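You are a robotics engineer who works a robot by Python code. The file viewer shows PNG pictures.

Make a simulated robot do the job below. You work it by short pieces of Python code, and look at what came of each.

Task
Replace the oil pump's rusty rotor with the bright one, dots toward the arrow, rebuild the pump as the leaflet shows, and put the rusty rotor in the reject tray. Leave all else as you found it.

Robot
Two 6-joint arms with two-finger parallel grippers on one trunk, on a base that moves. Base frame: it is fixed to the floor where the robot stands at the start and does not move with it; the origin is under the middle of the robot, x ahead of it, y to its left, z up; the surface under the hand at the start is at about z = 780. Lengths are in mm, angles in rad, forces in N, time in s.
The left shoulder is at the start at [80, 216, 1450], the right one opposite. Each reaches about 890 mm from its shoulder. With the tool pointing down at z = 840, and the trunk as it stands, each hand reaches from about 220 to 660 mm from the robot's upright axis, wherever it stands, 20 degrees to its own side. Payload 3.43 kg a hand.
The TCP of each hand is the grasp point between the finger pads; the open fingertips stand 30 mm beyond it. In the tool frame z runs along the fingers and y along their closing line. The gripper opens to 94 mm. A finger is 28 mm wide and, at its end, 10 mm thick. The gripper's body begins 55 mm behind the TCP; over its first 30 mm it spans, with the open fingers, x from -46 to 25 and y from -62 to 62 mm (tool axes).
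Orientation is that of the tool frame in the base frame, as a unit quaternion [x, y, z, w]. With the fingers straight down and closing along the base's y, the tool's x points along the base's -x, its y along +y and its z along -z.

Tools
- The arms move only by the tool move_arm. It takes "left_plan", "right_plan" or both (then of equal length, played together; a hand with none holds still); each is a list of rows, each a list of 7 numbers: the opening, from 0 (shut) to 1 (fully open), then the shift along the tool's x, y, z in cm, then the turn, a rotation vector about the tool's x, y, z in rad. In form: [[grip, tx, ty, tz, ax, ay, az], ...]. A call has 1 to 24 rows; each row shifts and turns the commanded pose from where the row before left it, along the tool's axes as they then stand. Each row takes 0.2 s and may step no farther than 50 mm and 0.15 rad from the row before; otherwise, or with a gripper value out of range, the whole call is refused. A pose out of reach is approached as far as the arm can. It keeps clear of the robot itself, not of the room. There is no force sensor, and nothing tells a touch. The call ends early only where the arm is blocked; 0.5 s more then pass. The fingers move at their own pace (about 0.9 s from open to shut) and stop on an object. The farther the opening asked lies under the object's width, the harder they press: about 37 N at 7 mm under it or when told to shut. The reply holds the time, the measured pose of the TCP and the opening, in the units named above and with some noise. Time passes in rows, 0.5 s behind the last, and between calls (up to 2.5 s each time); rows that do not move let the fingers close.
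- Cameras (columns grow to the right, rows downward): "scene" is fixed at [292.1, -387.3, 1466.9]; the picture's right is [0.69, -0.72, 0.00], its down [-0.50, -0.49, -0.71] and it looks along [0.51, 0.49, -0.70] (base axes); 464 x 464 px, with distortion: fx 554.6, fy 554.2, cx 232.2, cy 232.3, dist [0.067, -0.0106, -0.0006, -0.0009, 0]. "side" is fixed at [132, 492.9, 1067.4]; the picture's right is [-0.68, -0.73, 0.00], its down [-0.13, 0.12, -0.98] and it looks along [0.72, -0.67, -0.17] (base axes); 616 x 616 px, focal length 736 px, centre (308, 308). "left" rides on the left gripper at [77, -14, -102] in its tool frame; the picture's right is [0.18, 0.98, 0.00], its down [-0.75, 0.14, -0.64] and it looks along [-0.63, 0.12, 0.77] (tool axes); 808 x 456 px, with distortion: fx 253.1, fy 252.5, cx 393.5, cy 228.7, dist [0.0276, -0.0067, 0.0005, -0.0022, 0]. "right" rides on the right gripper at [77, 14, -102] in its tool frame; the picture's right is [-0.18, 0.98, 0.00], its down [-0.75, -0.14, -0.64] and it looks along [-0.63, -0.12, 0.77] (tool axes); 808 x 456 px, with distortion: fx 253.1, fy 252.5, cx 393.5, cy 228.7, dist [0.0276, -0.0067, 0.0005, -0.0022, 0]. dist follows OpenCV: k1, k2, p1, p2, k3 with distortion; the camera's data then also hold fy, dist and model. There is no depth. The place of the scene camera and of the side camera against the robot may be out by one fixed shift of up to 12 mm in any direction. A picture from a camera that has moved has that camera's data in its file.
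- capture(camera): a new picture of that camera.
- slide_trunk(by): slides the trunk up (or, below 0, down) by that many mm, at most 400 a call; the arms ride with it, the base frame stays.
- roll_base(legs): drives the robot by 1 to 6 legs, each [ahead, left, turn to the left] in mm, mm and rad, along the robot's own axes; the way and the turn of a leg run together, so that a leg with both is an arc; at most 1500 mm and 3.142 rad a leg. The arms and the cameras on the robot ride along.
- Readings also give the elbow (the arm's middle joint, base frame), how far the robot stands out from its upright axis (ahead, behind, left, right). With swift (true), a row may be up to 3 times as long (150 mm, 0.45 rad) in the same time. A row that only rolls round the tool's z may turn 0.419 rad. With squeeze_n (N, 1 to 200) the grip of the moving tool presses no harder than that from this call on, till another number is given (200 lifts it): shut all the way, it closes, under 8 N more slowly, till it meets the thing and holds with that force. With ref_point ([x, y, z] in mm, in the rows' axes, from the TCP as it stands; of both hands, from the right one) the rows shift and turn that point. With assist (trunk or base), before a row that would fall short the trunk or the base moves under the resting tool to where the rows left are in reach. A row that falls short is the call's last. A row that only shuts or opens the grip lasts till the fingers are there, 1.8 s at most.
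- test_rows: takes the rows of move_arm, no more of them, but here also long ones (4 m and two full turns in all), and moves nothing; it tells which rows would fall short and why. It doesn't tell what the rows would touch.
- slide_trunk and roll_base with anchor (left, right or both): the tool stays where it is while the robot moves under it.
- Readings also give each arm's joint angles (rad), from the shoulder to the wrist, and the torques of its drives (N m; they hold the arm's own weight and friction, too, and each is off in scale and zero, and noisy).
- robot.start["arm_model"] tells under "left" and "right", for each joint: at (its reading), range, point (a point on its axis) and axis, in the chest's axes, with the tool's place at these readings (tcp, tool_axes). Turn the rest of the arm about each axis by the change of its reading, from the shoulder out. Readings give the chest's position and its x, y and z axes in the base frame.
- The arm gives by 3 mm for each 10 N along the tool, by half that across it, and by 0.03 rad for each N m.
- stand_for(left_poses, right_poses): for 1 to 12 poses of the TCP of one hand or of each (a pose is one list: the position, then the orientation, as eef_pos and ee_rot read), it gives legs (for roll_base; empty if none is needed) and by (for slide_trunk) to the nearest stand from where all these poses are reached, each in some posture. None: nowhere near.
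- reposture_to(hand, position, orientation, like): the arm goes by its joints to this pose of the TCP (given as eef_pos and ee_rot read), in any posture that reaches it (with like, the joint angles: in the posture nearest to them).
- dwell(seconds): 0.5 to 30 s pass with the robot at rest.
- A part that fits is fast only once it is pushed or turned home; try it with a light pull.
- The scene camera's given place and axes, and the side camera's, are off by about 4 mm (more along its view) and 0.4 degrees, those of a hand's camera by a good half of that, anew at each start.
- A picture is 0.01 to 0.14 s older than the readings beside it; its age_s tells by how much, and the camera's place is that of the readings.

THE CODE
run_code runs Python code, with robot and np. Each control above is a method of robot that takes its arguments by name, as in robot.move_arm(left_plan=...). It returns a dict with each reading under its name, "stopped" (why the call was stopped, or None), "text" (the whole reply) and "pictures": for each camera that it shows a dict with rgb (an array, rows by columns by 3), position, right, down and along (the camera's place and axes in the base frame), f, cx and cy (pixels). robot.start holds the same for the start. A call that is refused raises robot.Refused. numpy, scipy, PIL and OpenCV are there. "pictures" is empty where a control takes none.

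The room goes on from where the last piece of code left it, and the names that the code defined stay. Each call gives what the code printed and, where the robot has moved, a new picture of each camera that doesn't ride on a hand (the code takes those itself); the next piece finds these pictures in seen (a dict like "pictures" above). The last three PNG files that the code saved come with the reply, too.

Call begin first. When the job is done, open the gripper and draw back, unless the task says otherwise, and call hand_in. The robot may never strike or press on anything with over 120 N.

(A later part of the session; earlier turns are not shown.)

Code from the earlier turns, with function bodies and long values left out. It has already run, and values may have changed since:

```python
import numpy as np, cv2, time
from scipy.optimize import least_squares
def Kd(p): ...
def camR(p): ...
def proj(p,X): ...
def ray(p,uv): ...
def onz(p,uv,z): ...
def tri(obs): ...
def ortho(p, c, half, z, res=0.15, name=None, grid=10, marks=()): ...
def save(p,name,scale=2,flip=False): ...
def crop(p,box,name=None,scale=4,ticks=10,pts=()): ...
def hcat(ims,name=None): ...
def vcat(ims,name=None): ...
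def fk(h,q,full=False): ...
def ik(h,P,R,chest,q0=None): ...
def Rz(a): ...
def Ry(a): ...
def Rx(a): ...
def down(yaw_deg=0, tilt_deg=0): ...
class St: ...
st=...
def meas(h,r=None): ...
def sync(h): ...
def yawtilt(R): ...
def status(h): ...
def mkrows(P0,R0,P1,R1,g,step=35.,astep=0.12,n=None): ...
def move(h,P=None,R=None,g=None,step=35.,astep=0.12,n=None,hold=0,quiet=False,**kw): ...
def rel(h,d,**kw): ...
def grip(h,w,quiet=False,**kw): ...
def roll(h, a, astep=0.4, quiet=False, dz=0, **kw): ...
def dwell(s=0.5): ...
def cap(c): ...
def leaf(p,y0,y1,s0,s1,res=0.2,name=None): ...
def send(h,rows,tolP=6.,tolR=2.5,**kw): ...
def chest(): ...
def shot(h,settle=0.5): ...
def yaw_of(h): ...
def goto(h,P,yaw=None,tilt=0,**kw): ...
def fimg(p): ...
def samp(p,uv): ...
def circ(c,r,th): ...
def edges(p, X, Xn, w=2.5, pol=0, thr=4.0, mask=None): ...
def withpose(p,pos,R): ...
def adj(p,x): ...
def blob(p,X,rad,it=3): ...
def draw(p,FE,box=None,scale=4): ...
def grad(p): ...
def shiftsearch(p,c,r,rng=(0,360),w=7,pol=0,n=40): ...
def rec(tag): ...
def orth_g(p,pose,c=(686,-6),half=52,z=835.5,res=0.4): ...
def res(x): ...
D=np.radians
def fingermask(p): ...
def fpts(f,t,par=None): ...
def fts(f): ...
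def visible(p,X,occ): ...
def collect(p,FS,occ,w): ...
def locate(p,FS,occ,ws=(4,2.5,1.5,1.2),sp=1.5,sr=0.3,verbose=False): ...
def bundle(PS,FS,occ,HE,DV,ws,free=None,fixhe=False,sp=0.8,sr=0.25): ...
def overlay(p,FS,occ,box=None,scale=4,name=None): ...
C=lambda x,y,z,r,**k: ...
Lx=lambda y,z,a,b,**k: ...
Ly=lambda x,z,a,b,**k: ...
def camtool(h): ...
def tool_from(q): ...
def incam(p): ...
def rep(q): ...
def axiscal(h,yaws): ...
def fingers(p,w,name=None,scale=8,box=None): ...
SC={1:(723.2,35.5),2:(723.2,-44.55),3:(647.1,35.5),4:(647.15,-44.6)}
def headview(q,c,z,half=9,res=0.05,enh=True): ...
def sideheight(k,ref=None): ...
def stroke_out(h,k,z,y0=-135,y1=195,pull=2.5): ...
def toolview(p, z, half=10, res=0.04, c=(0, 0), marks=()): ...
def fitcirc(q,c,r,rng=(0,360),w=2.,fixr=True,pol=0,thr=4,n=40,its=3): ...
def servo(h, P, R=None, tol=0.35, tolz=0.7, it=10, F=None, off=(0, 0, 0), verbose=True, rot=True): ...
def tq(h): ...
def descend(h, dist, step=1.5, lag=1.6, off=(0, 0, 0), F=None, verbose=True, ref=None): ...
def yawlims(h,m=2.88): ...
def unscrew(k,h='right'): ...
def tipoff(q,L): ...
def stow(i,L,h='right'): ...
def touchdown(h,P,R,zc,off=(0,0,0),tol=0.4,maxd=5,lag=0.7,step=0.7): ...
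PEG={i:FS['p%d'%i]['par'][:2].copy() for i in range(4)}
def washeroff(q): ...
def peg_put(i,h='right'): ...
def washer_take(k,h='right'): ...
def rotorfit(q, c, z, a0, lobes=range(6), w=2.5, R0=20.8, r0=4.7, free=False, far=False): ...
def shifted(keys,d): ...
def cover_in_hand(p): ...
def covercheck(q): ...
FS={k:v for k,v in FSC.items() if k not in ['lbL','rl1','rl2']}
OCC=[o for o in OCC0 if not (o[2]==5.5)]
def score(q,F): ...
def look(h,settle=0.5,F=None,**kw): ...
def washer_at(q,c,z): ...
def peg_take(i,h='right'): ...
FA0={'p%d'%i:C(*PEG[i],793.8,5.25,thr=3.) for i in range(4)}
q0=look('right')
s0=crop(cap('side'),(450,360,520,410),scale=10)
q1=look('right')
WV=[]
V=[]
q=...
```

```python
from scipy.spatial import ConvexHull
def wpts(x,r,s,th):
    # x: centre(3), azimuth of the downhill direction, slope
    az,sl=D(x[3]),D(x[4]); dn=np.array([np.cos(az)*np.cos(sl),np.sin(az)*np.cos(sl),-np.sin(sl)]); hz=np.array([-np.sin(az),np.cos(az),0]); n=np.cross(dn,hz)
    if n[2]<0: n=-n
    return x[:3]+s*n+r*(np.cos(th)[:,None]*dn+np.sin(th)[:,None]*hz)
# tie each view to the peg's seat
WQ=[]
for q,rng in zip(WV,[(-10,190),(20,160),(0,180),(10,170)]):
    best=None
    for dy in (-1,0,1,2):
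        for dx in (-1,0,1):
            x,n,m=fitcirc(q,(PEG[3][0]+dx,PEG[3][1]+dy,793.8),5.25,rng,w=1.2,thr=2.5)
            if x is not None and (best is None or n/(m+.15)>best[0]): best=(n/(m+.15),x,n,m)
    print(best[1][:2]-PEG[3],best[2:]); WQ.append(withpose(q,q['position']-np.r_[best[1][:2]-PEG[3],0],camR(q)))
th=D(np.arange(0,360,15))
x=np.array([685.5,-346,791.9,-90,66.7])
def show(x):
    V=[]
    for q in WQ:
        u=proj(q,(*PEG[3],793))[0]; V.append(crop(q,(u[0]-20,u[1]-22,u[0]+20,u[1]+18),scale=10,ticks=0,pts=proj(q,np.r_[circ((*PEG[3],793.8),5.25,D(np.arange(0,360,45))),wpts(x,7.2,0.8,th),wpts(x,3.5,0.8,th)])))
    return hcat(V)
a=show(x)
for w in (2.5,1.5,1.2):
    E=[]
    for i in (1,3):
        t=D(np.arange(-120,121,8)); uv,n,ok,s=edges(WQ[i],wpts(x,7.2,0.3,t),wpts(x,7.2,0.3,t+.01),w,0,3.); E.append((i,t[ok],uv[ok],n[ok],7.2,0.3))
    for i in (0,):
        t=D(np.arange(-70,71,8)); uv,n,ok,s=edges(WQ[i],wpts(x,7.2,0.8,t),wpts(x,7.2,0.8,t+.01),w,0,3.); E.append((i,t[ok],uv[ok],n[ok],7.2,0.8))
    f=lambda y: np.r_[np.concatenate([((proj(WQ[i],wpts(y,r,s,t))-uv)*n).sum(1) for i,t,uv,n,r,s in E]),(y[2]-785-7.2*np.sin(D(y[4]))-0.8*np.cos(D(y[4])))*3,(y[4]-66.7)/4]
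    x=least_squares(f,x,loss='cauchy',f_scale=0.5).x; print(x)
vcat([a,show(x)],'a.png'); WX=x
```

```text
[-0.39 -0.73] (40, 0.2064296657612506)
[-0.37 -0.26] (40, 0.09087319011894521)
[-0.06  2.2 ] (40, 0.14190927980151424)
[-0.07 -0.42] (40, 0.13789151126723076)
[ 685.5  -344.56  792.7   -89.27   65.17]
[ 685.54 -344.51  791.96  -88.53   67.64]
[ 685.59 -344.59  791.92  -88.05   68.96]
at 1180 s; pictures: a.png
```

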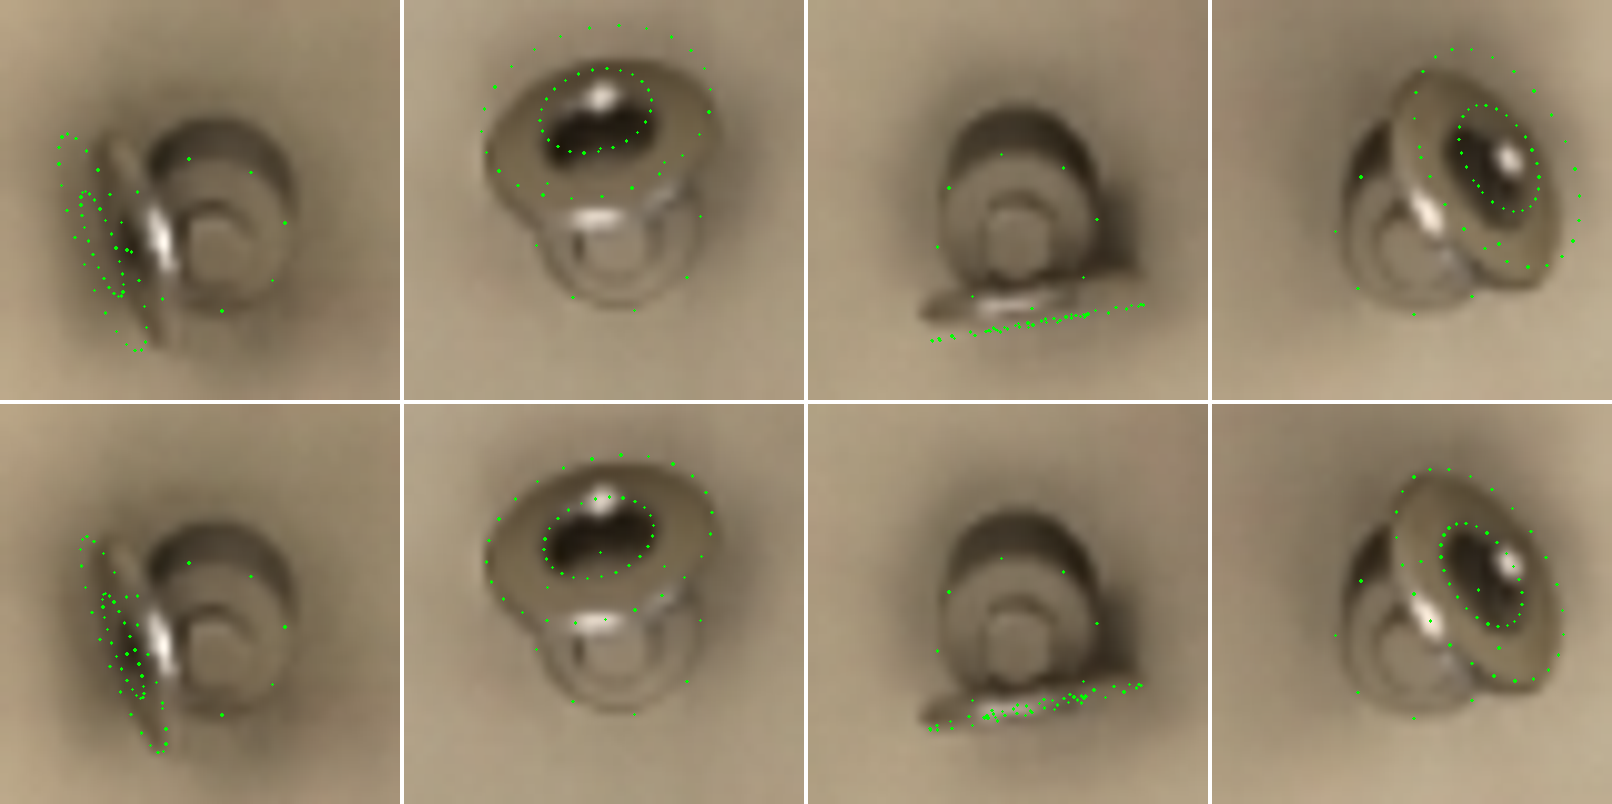

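```python
h='right'
goto(h,(685.6,-344.4,875),92,quiet=True); grip(h,24,quiet=True)
FW=dict(FS); FW['p3']=C(*PEG[3],793.8,5.25,rng=(20,160),thr=2.5)
q=servo(h,(685.6,-344.5,840),down(92),tol=0.6,off=(0,-0.35,0),F=FW,it=5); print(rep(q))
q=servo(h,(685.6,-344.5,830),down(92),tol=0.5,off=(0,-0.35,0),F=FW,it=5); print(rep(q))
rel(h,(0,0,-10),quiet=True,step=5); q=look(h,F=FW); print(rep(q),meas(h)[0])
a=crop(q,(350,140,430,220),scale=8,pts=proj(q,wpts(WX,7.2,0.8,th)))
hcat([a,crop(cap('side'),(450,350,520,410),scale=10)],'a.png')
```

```text
servo right 3 err [ 0.5   0.01 -0.07] eR 0.26 (148, 0.198)
vis [ 685.75 -344.5   839.93] ytr [92.14  0.11  0.19]  vis-cmd [ 0.5   0.01 -0.07] fit (148, 0.198) dx [-0.59 -1.57 -1.35 -0.    0.01 -0.02]
servo right 4 err [ 0.15  0.08 -0.04] eR 0.24 (128, 0.17)
vis [ 685.4  -344.43  829.96] ytr [92.15  0.14  0.13]  vis-cmd [ 0.15  0.08 -0.04] fit (128, 0.17) dx [ 0.32 -1.19 -0.09 -0.    0.05 -0.03]
vis [ 685.55 -344.48  819.84] ytr [92.18  0.15  0.08]  vis-cmd [ 0.3   0.03 -0.16] fit (124, 0.145) dx [ 1.08 -0.87 -0.93  0.    0.03 -0.01] [ 687.5 -345.   820.9]
at 1197 s; pictures: scene, side, a.png
```

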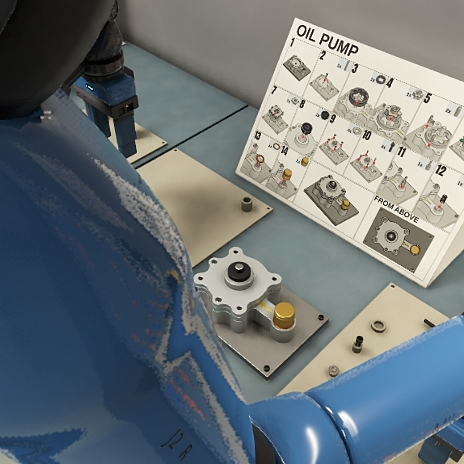

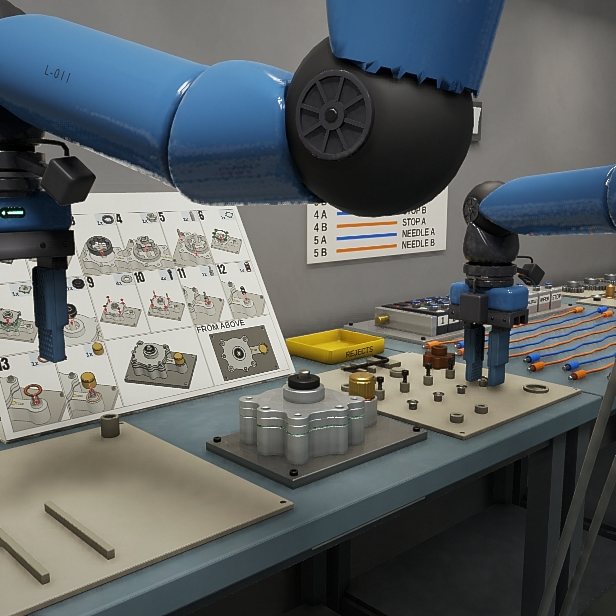

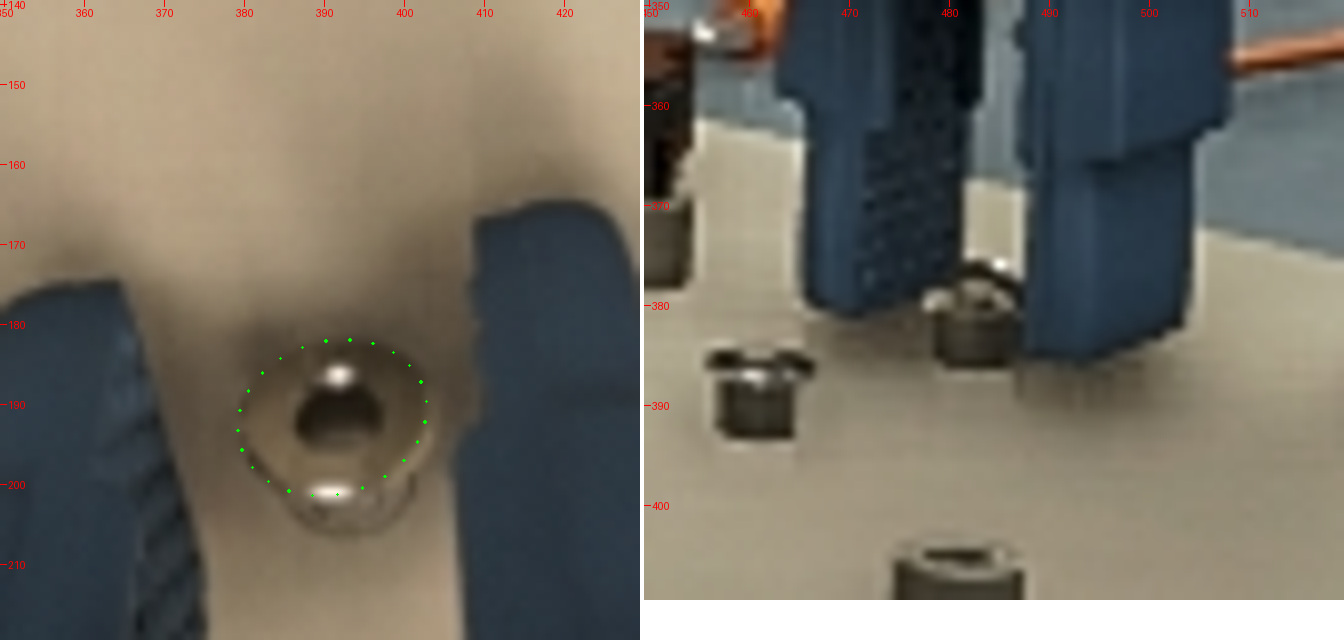

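```python
rel(h,(0,0,-0.9),quiet=True)
grip(h,0,squeeze_n=7); dwell(1); q=look(h,F=FW); print(rep(q),q['w'])
a=crop(q,(350,140,430,220),scale=7)
if 13<q['w']<15.5:
    rel(h,(0,-2.5,1),quiet=True); rel(h,(0,-2,15),quiet=True,step=6); q=look(h,F=FW); print(rep(q),q['w'])
hcat([a,crop(q,(350,140,430,220),scale=7),crop(cap('side'),(460,350,520,406),scale=10)],'a.png')
```

```text
right t=1199 P=[ 685.8 -343.6  819. ] ytr=[92.27  0.    0.16] dP=[ 0.55  0.91 -0.1 ] dR=[-0.    0.16  0.27] w=10.4 q=[ 0.26  0.08  0.    1.4   0.   -1.48 -1.87]
vis [ 685.53 -343.94  819.04] ytr [92.18  0.1   0.28]  vis-cmd [ 0.28  0.57 -0.06] fit (119, 0.165) dx [ 0.3  -1.55 -0.49 -0.    0.04 -0.01] 10.4
at 1200 s; pictures: scene, side, a.png
```

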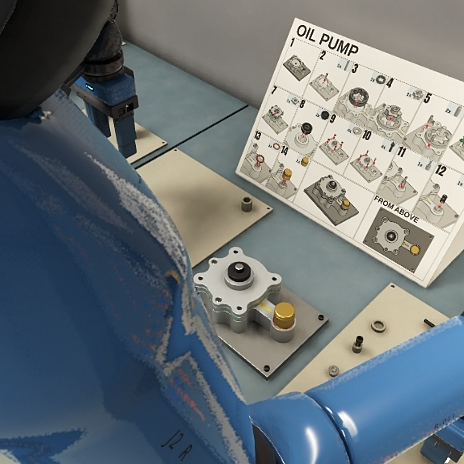

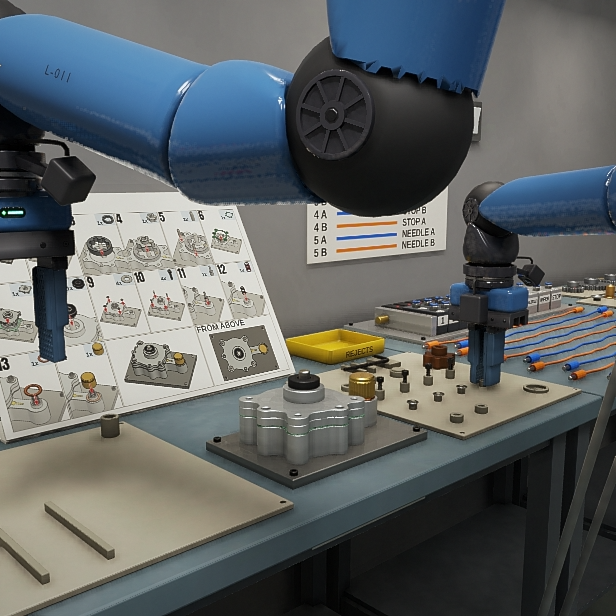

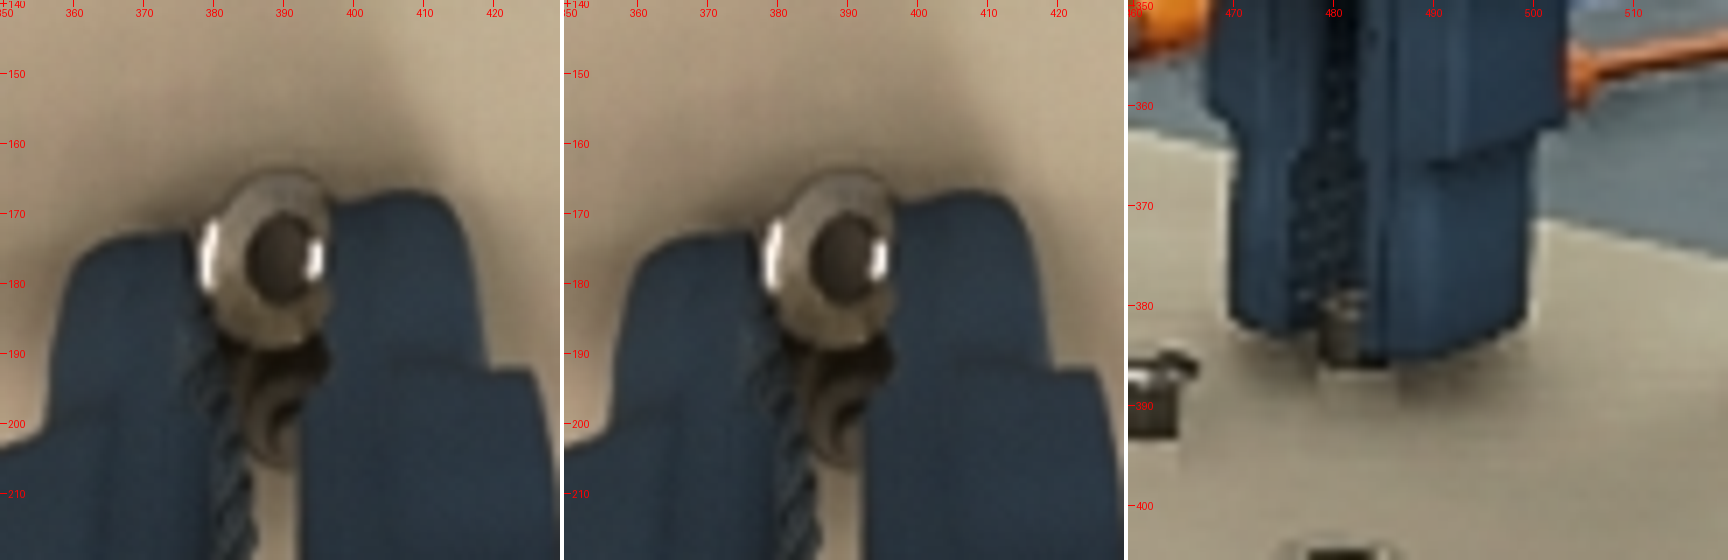

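```python
V=[]
for w in (14,17.5,24):
    grip(h,w,quiet=True); q=look(h,F=FW); V.append(crop(q,(350,140,430,220),scale=5))
rel(h,(0,0,25),quiet=True,step=10); q=look(h,F=FW); V.append(crop(q,(350,110,430,190),scale=5))
hcat(V,'a.png'); ortho(q,(685,-350),20,786.6,0.06,'b.png',grid=5)
```

```text
at 1205 s; pictures: scene, side, a.png, b.png
```

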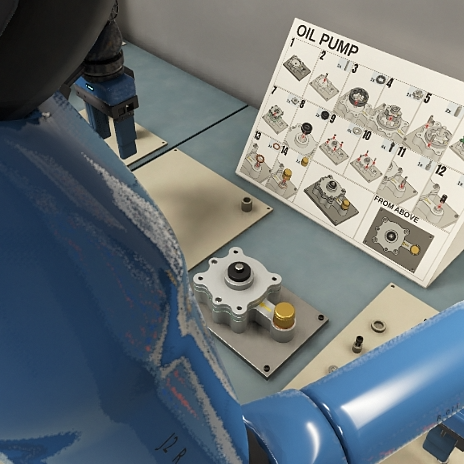

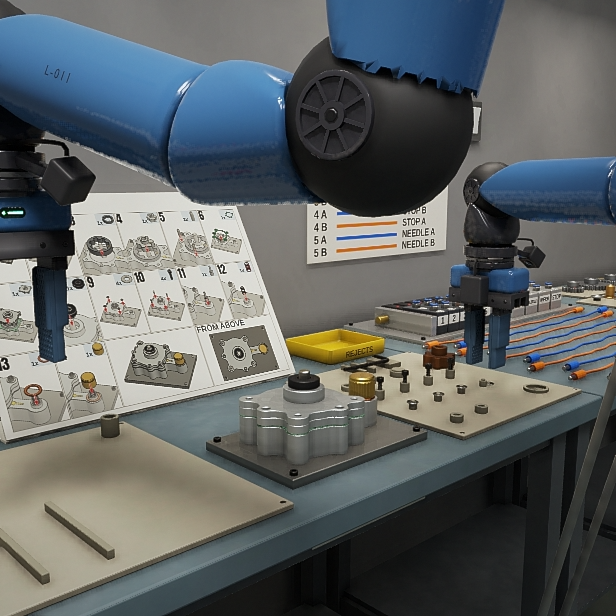

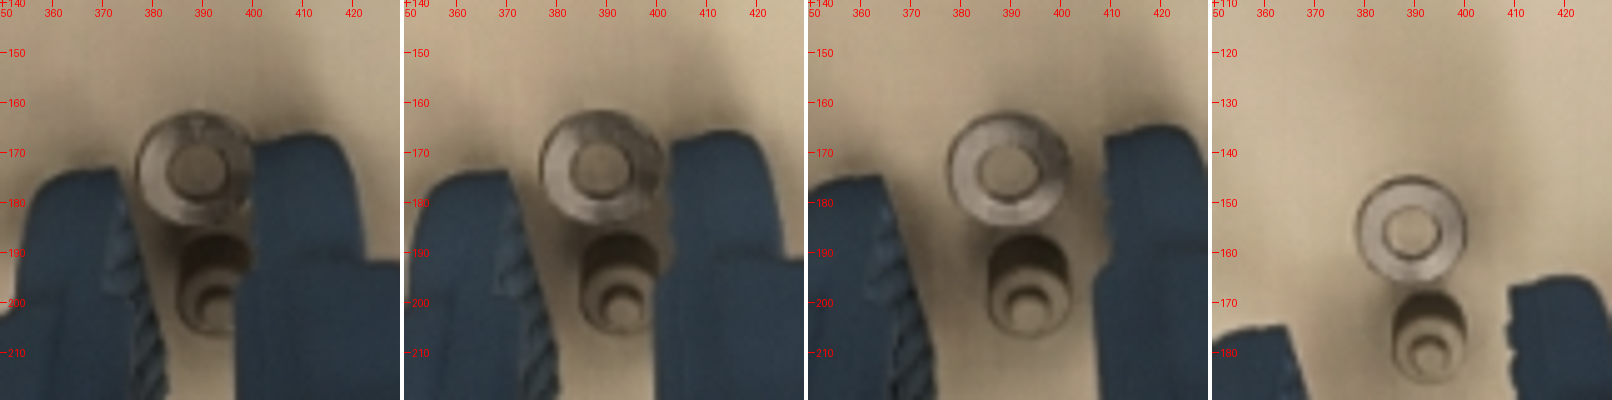

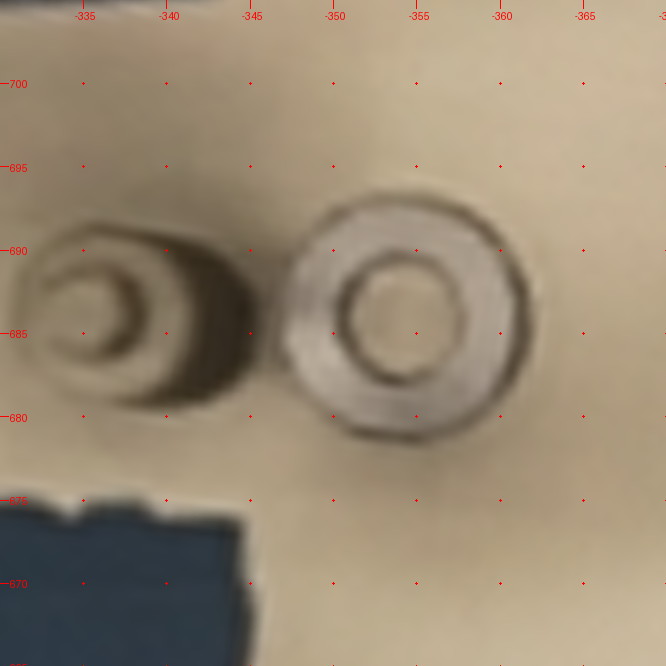

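```python
FS['p3']=FA0['p3']
a,b=washer_at(q,(686,-354.3),786.3); print(a,b); c=a[0][:2]
grip(h,22,quiet=True)
servo(h,(c[0],c[1]-0.5,828),down(90),tol=0.6,off=(0,-0.35,0),it=5)
q=touchdown(h,(c[0],c[1]-0.5),down(90),816.2,off=(0,-0.35,0),tol=0.5,lag=0.9)
a=crop(q,(350,140,430,220),scale=7)
grip(h,0,squeeze_n=12,quiet=True); q=look(h); print('closed',q['w'],q['T'][0])
b=crop(q,(350,140,430,220),scale=7)
if 13.5<q['w']<15.5:
    rel(h,(0,0,4),quiet=True); rel(h,(0,-3,30),quiet=True,step=10); q=look(h); off=washeroff(q)
hcat([a,b,crop(q,(350,140,430,220),scale=7)],'a.png')
```

```text
(array([ 686.21, -354.54,    3.5 ]), 40, 0.2419190627472647) (array([ 686.46, -354.14,    7.2 ]), 40, 0.21088561495201896)
servo right 0 err [ 0.18 -0.26 -0.41] eR 0.22 (157, 0.141)
servo right 2 err [-0.1  -0.29 -0.21] eR 0.18 (153, 0.168)
touch [818.47 817.65 817.   816.76 815.43 815.42] aim 814.30 xy err [-0.18  0.19]
closed 13.3 [ 684.95 -355.19  815.58]
at 1221 s; pictures: scene, side, a.png
```

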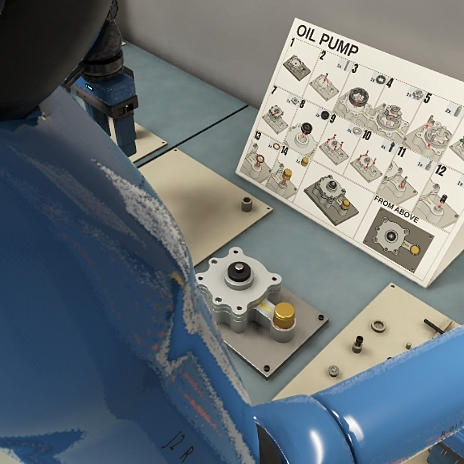

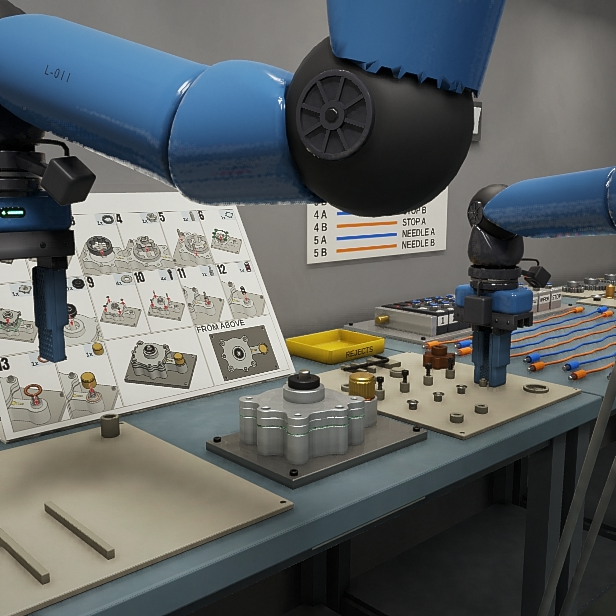

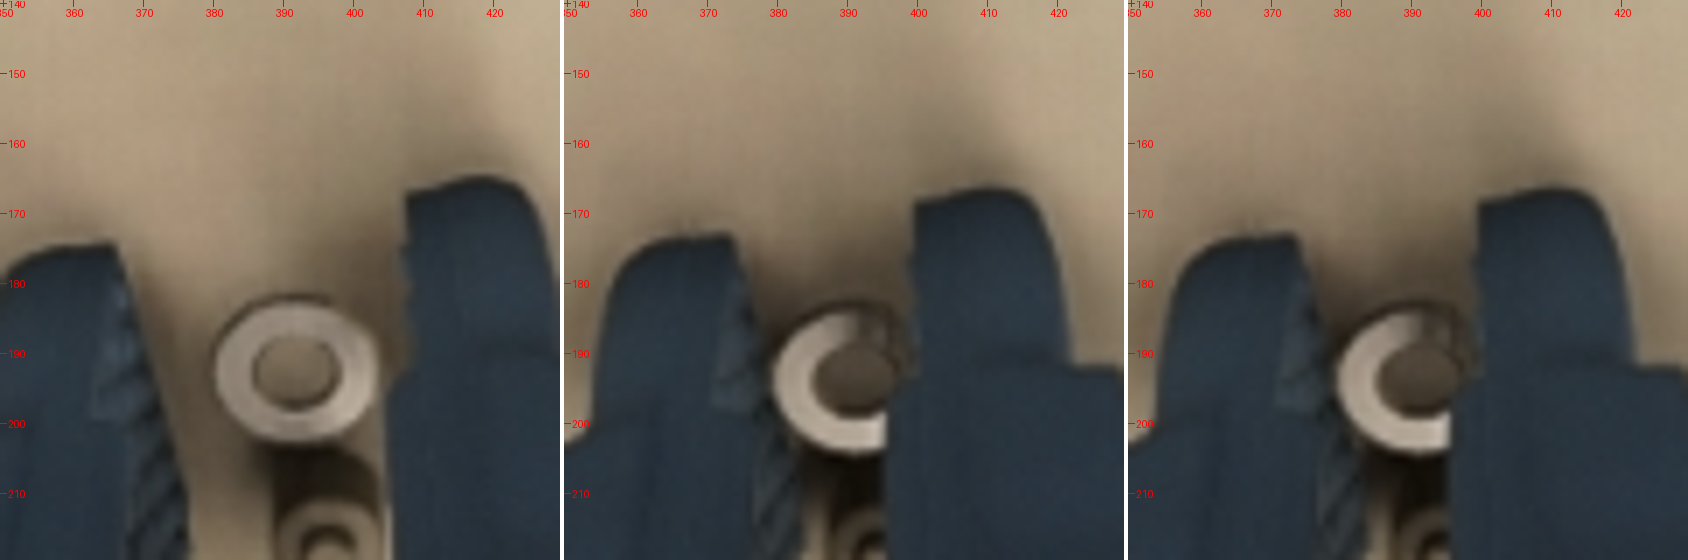

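```python
rel(h,(0,0,4),quiet=True); q=look(h); print(q['w']); a=crop(q,(350,140,430,220),scale=7)
rel(h,(0,-3,30),quiet=True,step=10); q=look(h); print(q['w'])
for r in (7.2,3.5): print(fitcirc(incam(q),(-1,-0.3,30),r,fixr=False))
hcat([a,crop(q,(350,140,430,220),scale=7),toolview(q,30,marks=[(-1.5,-0.35,7.2),(-1.5,-0.35,3.5)])],'a.png')
```

```text
13.3
13.3
(array([-1.77, -0.25,  7.58]), 27, 0.16222888999144097)
(array([-2.33, -0.72,  3.9 ]), 38, 0.1537947905949434)
at 1224 s; pictures: scene, side, a.png
```

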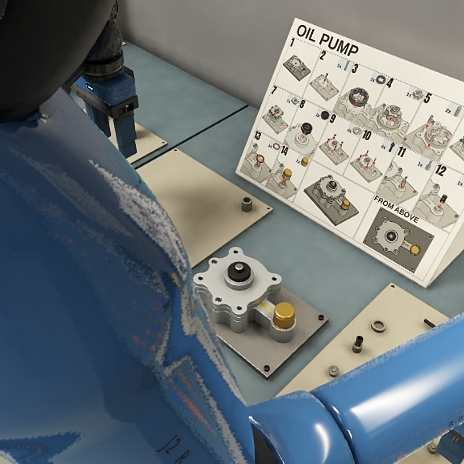

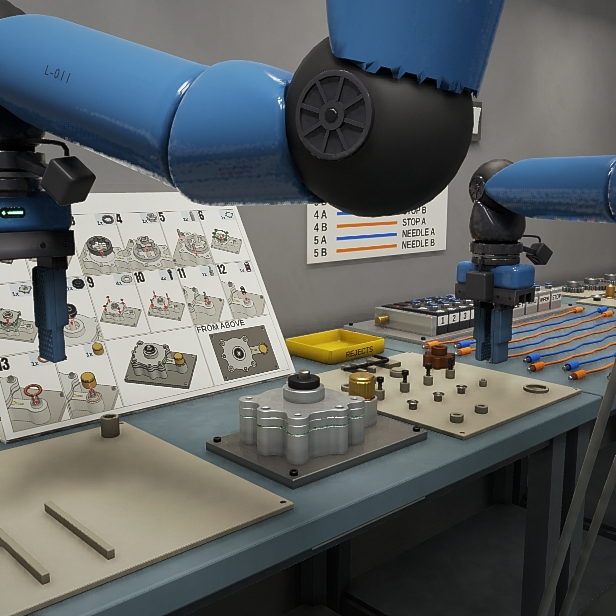

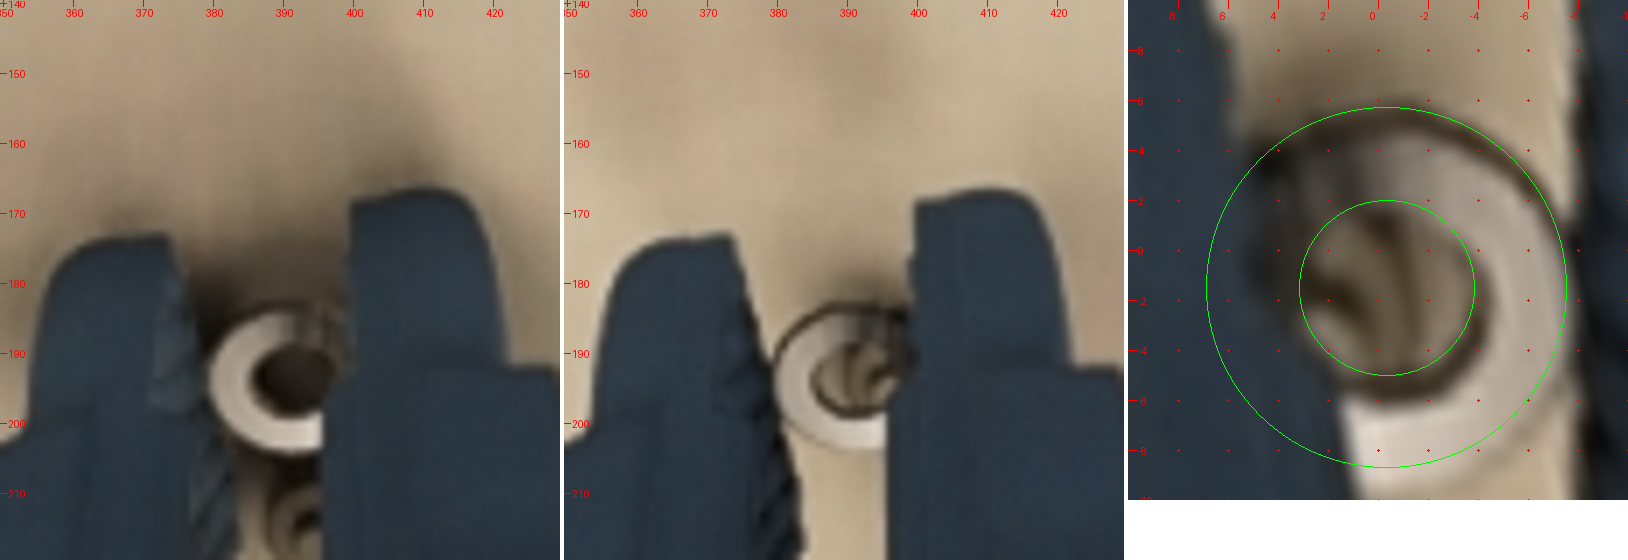

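```python
def washeroff2(q,z=30.):
    best=None
    for x0 in (-2,-1,0,1):
        y,n,m=fitcirc(incam(q),(x0,-0.35,z),7.3,w=1.5)
        if y is not None and (best is None or n/(m+.1)>best[0]): best=(n/(m+.1),y,n,m)
    x,n,m=fitcirc(incam(q),(best[1][0],best[1][1],z),3.5,w=1.5)
    print('washer in hand outer',best[1:], 'hole',x,n,round(m,2),'w',q['w'])
    return np.array([best[1][0],best[1][1],0]),x
def washer_lay(k,off,yaw=0,h='right'):
    FS.pop('c%d'%k,None)
    servo(h,(*SC[k],878),down(yaw),tol=0.6,off=off,verbose=False,it=5)
    q=touchdown(h,SC[k],down(yaw),866.9,off=off,tol=0.3,lag=0.5)
    a=crop(q,(350,140,430,220),scale=6)
    grip(h,18.5,quiet=True); grip(h,23,quiet=True); rel(h,(0,0,22),quiet=True,step=11); q=look(h)
    return washer_report(q,k),hcat([a,ortho(q,SC[k],12,837.5,0.05,grid=2,marks=[(*SC[k],7.2),(*SC[k],3.5)])])
def washer_report(q,k):
    a,b=washer_at(q,SC[k],837.5); print('washer',k,'hole',a[0][:2]-SC[k],a[1],round(a[2],2),'outer',b[0][:2]-SC[k],b[1],round(b[2],2)); return b[0][:2]-SC[k]
goto(h,(685,-355,880),quiet=True,step=15); move(h,(700,-260,905),down(45),quiet=True,step=20,astep=0.1); move(h,(720,-150,910),down(0),quiet=True,step=20,astep=0.1)
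goto(h,(SC[2][0]+30,SC[2][1],910),0,quiet=True,step=20); q=look(h); off,x=washeroff2(q); b=toolview(q,30,marks=[(off[0],off[1],7.2),(off[0],off[1],3.5)])
goto(h,(*SC[2],900),0,quiet=True,step=20)
e,im=washer_lay(2,off); hcat([b,im],'a.png')
```

```text
washer in hand outer (array([-2.03, -0.58,  7.3 ]), 27, 0.21644771685639225) hole [-1.87 -0.47  3.5 ] 36 0.06 w 13.3
servo right 6 err [ 0.07  0.05 -0.26] eR 0.25 (447, 0.191)
touch [868.28 867.78 866.63 866.67 866.66] aim 865.70 xy err [-0.8   0.12]
washer 2 hole [-0.33  0.48] 30 0.14 outer [-1.33  0.35] 39 0.45
at 1247 s; pictures: scene, side, a.png
```

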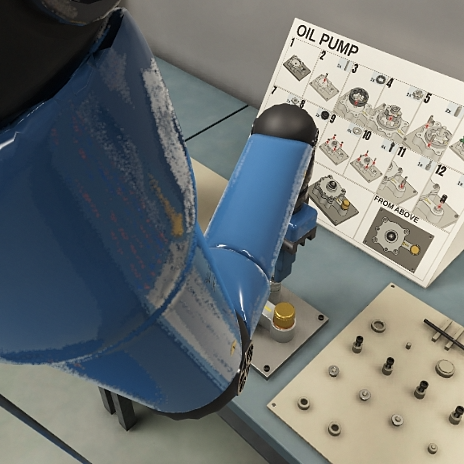

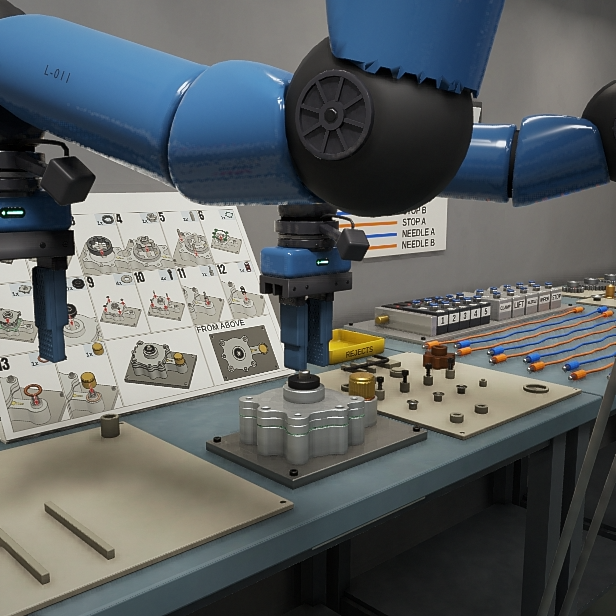

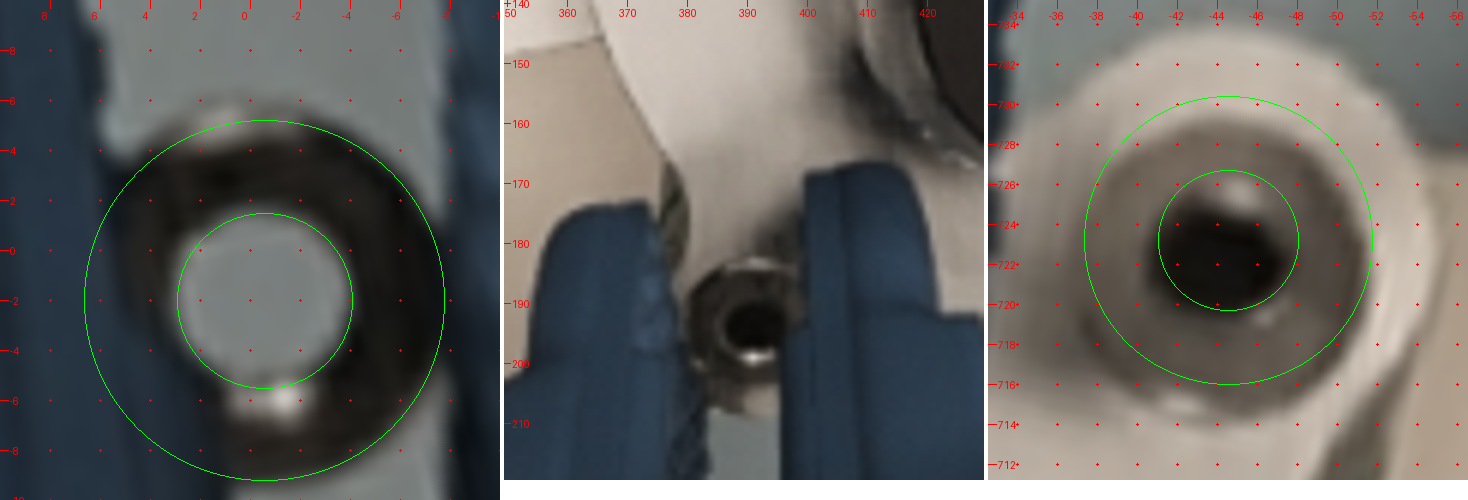

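```python
def pinfit(q,i):
    best=None
    for dx in (-.7,0,.7):
        for dy in (-.7,0,.7):
            x,n,m=fitcirc(q,(PEG[i][0]+dx,PEG[i][1]+dy,796.3),2.3,w=1.0,pol=0,thr=2.5,n=24)
            if x is not None and (best is None or n/(m+.15)>best[0]): best=(n/(m+.15),x,n,m)
    return best[1][:2]-PEG[i],best[2],round(best[3],2)
def peg_approach(i,h='right'):
    P=st.cmd[h][0]; goto(h,(P[0],P[1],max(P[2],905)),0,quiet=True); grip(h,22,quiet=True)
    goto(h,(P[0],min(P[1],-150),905),0,quiet=True); goto(h,(*PEG[i],870),0,quiet=True)
    q=servo(h,(*PEG[i],840),down(0),tol=0.8,it=3,verbose=False,off=(0,-0.35,0))
    a,b=washer_at(q,PEG[i],795.3); print('washer',a[0][:2]-PEG[i],b[0][:2]-PEG[i],'pin',pinfit(q,i))
    im=ortho(q,PEG[i],12,795.8,0.05,grid=2,marks=[(*PEG[i],2.3)])
    servo(h,(*PEG[i],830),down(0),tol=0.6,it=3,off=(0,-0.35,0),verbose=False)
    q=servo(h,(*PEG[i],823.0),down(0),tol=0.4,tolz=0.5,it=8,off=(0,-0.35,0)); print('pin',pinfit(q,i),rep(q),meas(h)[0])
    return hcat([im,toolview(q,q['T'][0][2]-795.8,half=12,res=0.05,marks=[(0,-0.35,2.3),(0,-0.35,7.2)])])
peg_approach(2).save('a.png'); crop(cap('side'),(430,355,500,405),'b.png',scale=10)
```

```text
washer [-0.45  0.23] [-0.88 -0.16] pin (array([-0.57,  0.28]), 18, 0.08)
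servo right 7 err [-0.6  -0.38 -0.33] eR 0.21 (178, 0.194)
pin (array([-0.43, -0.13]), 16, 0.16) vis [ 684.7  -289.82  822.67] ytr [-0.11 -0.16 -0.09]  vis-cmd [-0.6  -0.38 -0.33] fit (178, 0.194) dx [-0.69 -0.65  1.07  0.02 -0.07 -0.02] [ 683.8 -290.1  823.6]
at 1262 s; pictures: scene, side, a.png, b.png
```

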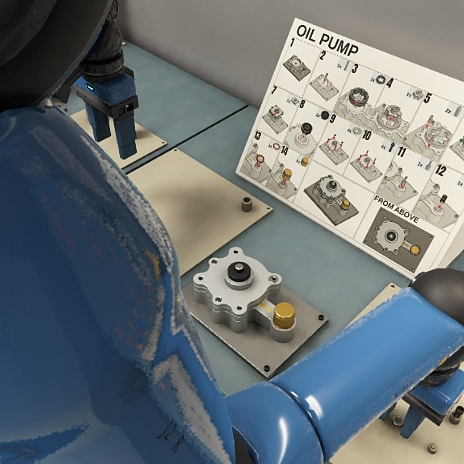

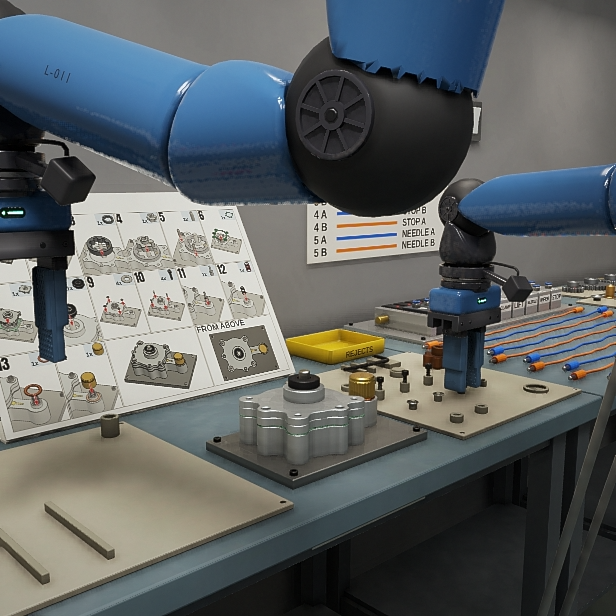

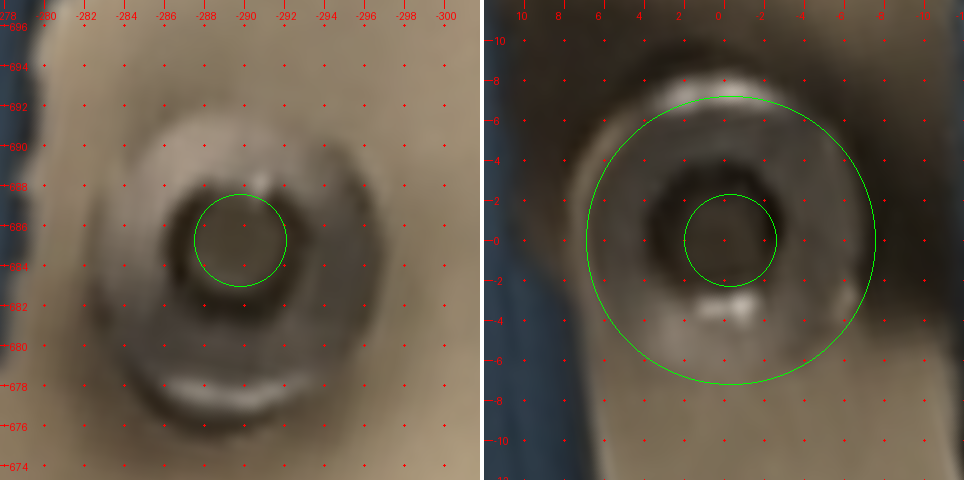

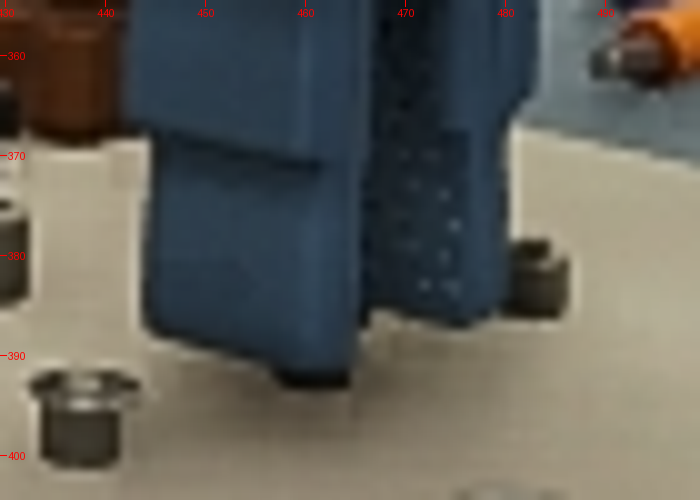

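```python
def peg_close(h='right'):
    grip(h,15.5,quiet=True,squeeze_n=7); q=look(h); a=crop(q,(365,165,415,215),scale=8); print('w',q['w'])
    grip(h,0,squeeze_n=7,quiet=True); q=look(h); b=crop(q,(365,165,415,215),scale=8); print('closed',q['w'],q['T'][0])
    if not 13.2<q['w']<15.5: hcat([a,b],'a.png'); raise RuntimeError('bad grip')
    rel(h,(0,0,5),quiet=True,step=5); rel(h,(0,0,30),quiet=True,step=15); q=look(h)
    off,x=washeroff2(q,28.3)
    return off,hcat([a,b,crop(q,(365,165,415,215),scale=8),toolview(q,28.3,res=0.05,marks=[(off[0],off[1],7.2),(off[0],off[1],3.5)])])
off,im=peg_close(); im.save('a.png')
```

```text
w 16.5
closed 14.9 [ 685.33 -289.5   823.04]
washer in hand outer (array([ 0.32, -0.13,  7.3 ]), 26, 0.0824120512528601) hole [ 0.37 -0.23  3.5 ] 37 0.05 w 14.9
at 1267 s; pictures: scene, side, a.png
```

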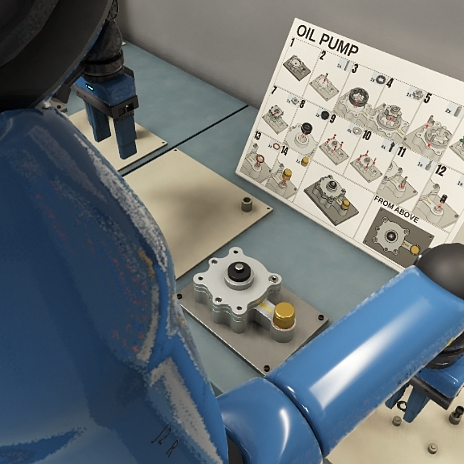

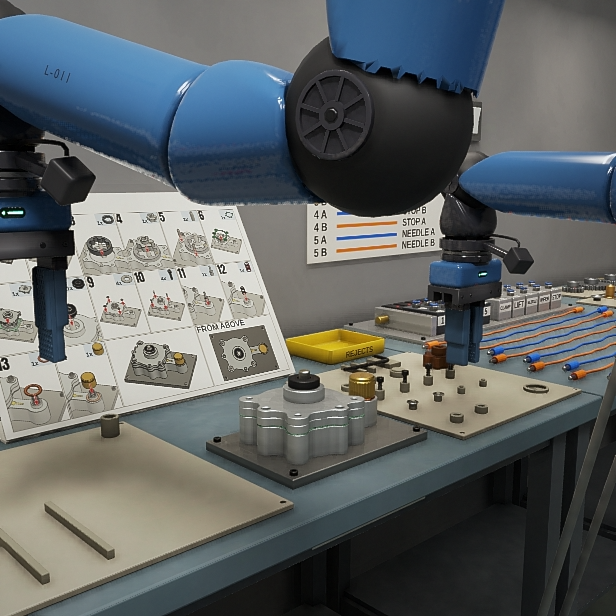

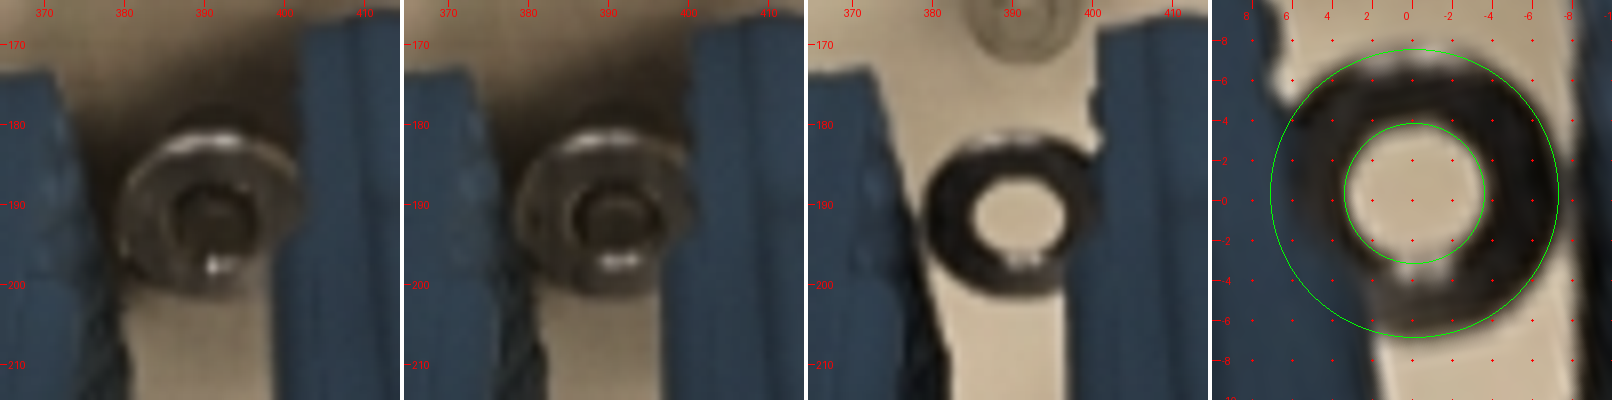

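```python
def washer_lay(k,off,yaw=0,h='right'):
    FS.pop('c%d'%k,None)
    P=st.cmd[h][0]; goto(h,(P[0],P[1],885),quiet=True,step=15); goto(h,(SC[k][0],-150,910),quiet=True,step=20); goto(h,(*SC[k],910),quiet=True,step=20)
    move(h,(*SC[k],880),quiet=True,step=15)
    servo(h,(*SC[k],872),down(yaw),tol=0.6,off=off,verbose=False,it=5)
    q=servo(h,(*SC[k],867.1),down(yaw),tol=0.28,tolz=0.5,off=off,it=10)
    a=crop(q,(350,140,430,220),scale=6)
    grip(h,18.5,quiet=True); grip(h,23,quiet=True); rel(h,(0,0,22),quiet=True,step=11); rel(h,(0,0,15),quiet=True); rel(h,(45,0,0),quiet=True); q=look(h)
    return washer_report(q,k),hcat([a,ortho(q,SC[k],12,837.5,0.05,grid=2,marks=[(*SC[k],7.2),(*SC[k],3.5)])])
FS['p2']=FA0['p2']
e,im=washer_lay(1,off); im.save('b.png')
peg_approach(1).save('a.png')
```

```text
servo right 1 err [ 0.07 -0.02 -0.29] eR 0.29 (405, 0.25)
washer 1 hole [-0.12 -0.77] 36 0.34 outer [-0.11 -0.69] 40 0.08
washer [-0.63 -0.52] [-1.05 -0.85] pin (array([-0.85, -0.16]), 18, 0.1)
servo right 7 err [ 0.1   0.38 -0.04] eR 0.58 (263, 0.177)
pin (array([-0.86,  0.03]), 20, 0.19) vis [ 685.49 -238.89  822.95] ytr [ 0.41  0.   -0.41]  vis-cmd [ 0.1   0.38 -0.05] fit (263, 0.177) dx [-2.04  0.36  1.44 -0.04  0.05  0.01] [ 684.9 -239.4  824. ]
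at 1297 s; pictures: scene, side, b.png, a.png
```

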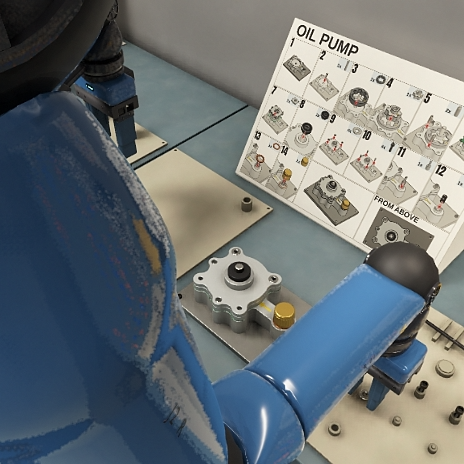

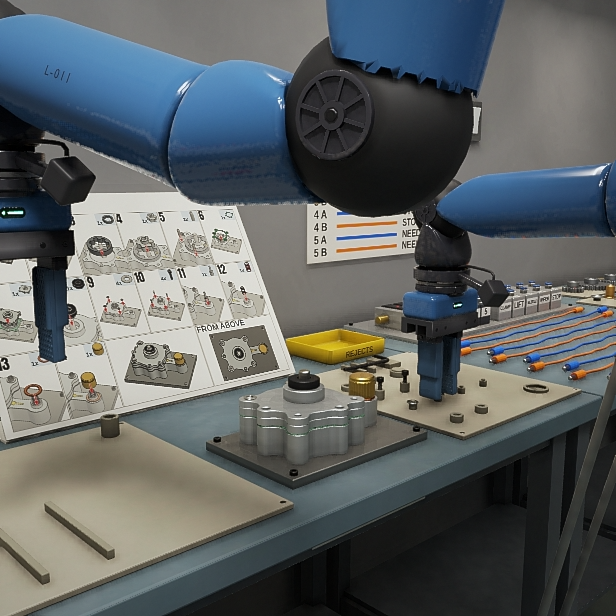

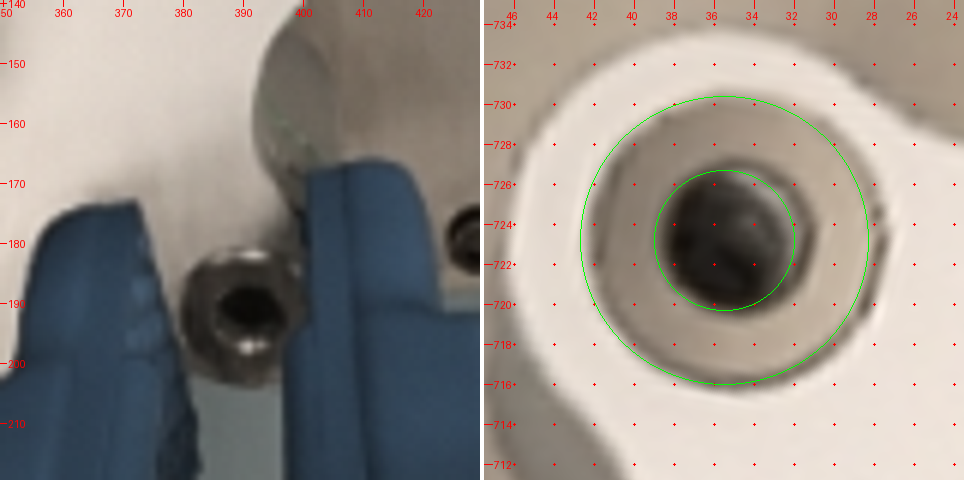

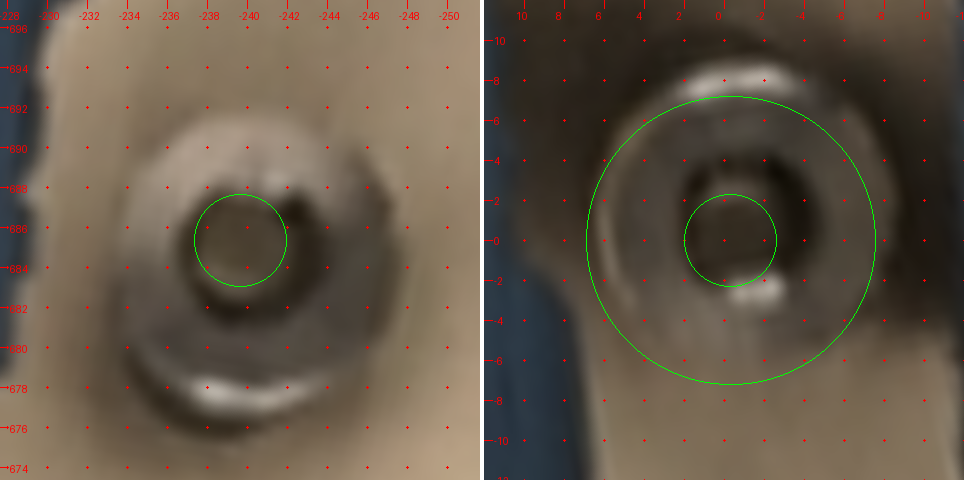

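```python
off,im=peg_close(); FS['p1']=FA0['p1']
e,im2=washer_lay(3,off); vcat([im,im2],'b.png')
peg_approach(0).save('a.png')
```

```text
w 15.5
closed 13.8 [ 686.04 -239.2   823.33]
washer in hand outer (array([ 0.78, -0.22,  7.3 ]), 25, 0.07042605667726637) hole [ 0.77 -0.28  3.5 ] 36 0.05 w 13.8
servo right 5 err [-0.07  0.09  0.13] eR 0.23 (396, 0.209)
washer 3 hole [0.  0.1] 40 0.07 outer [ 0.21 -0.04] 31 0.26
washer [-0.12  0.52] [-0.48  0.25] pin (array([-0.42,  0.31]), 16, 0.12)
servo right 7 err [-0.47  0.14 -0.11] eR 0.33 (334, 0.235)
pin (array([-0.66, -1.23]), 15, 0.11) vis [ 684.91 -189.18  822.89] ytr [-0.19  0.17  0.21]  vis-cmd [-0.47  0.14 -0.11] fit (334, 0.235) dx [-1.65 -0.14 -0.93  0.03 -0.12 -0.16] [ 685.  -188.9  824.6]
at 1339 s; pictures: scene, side, b.png, a.png
```

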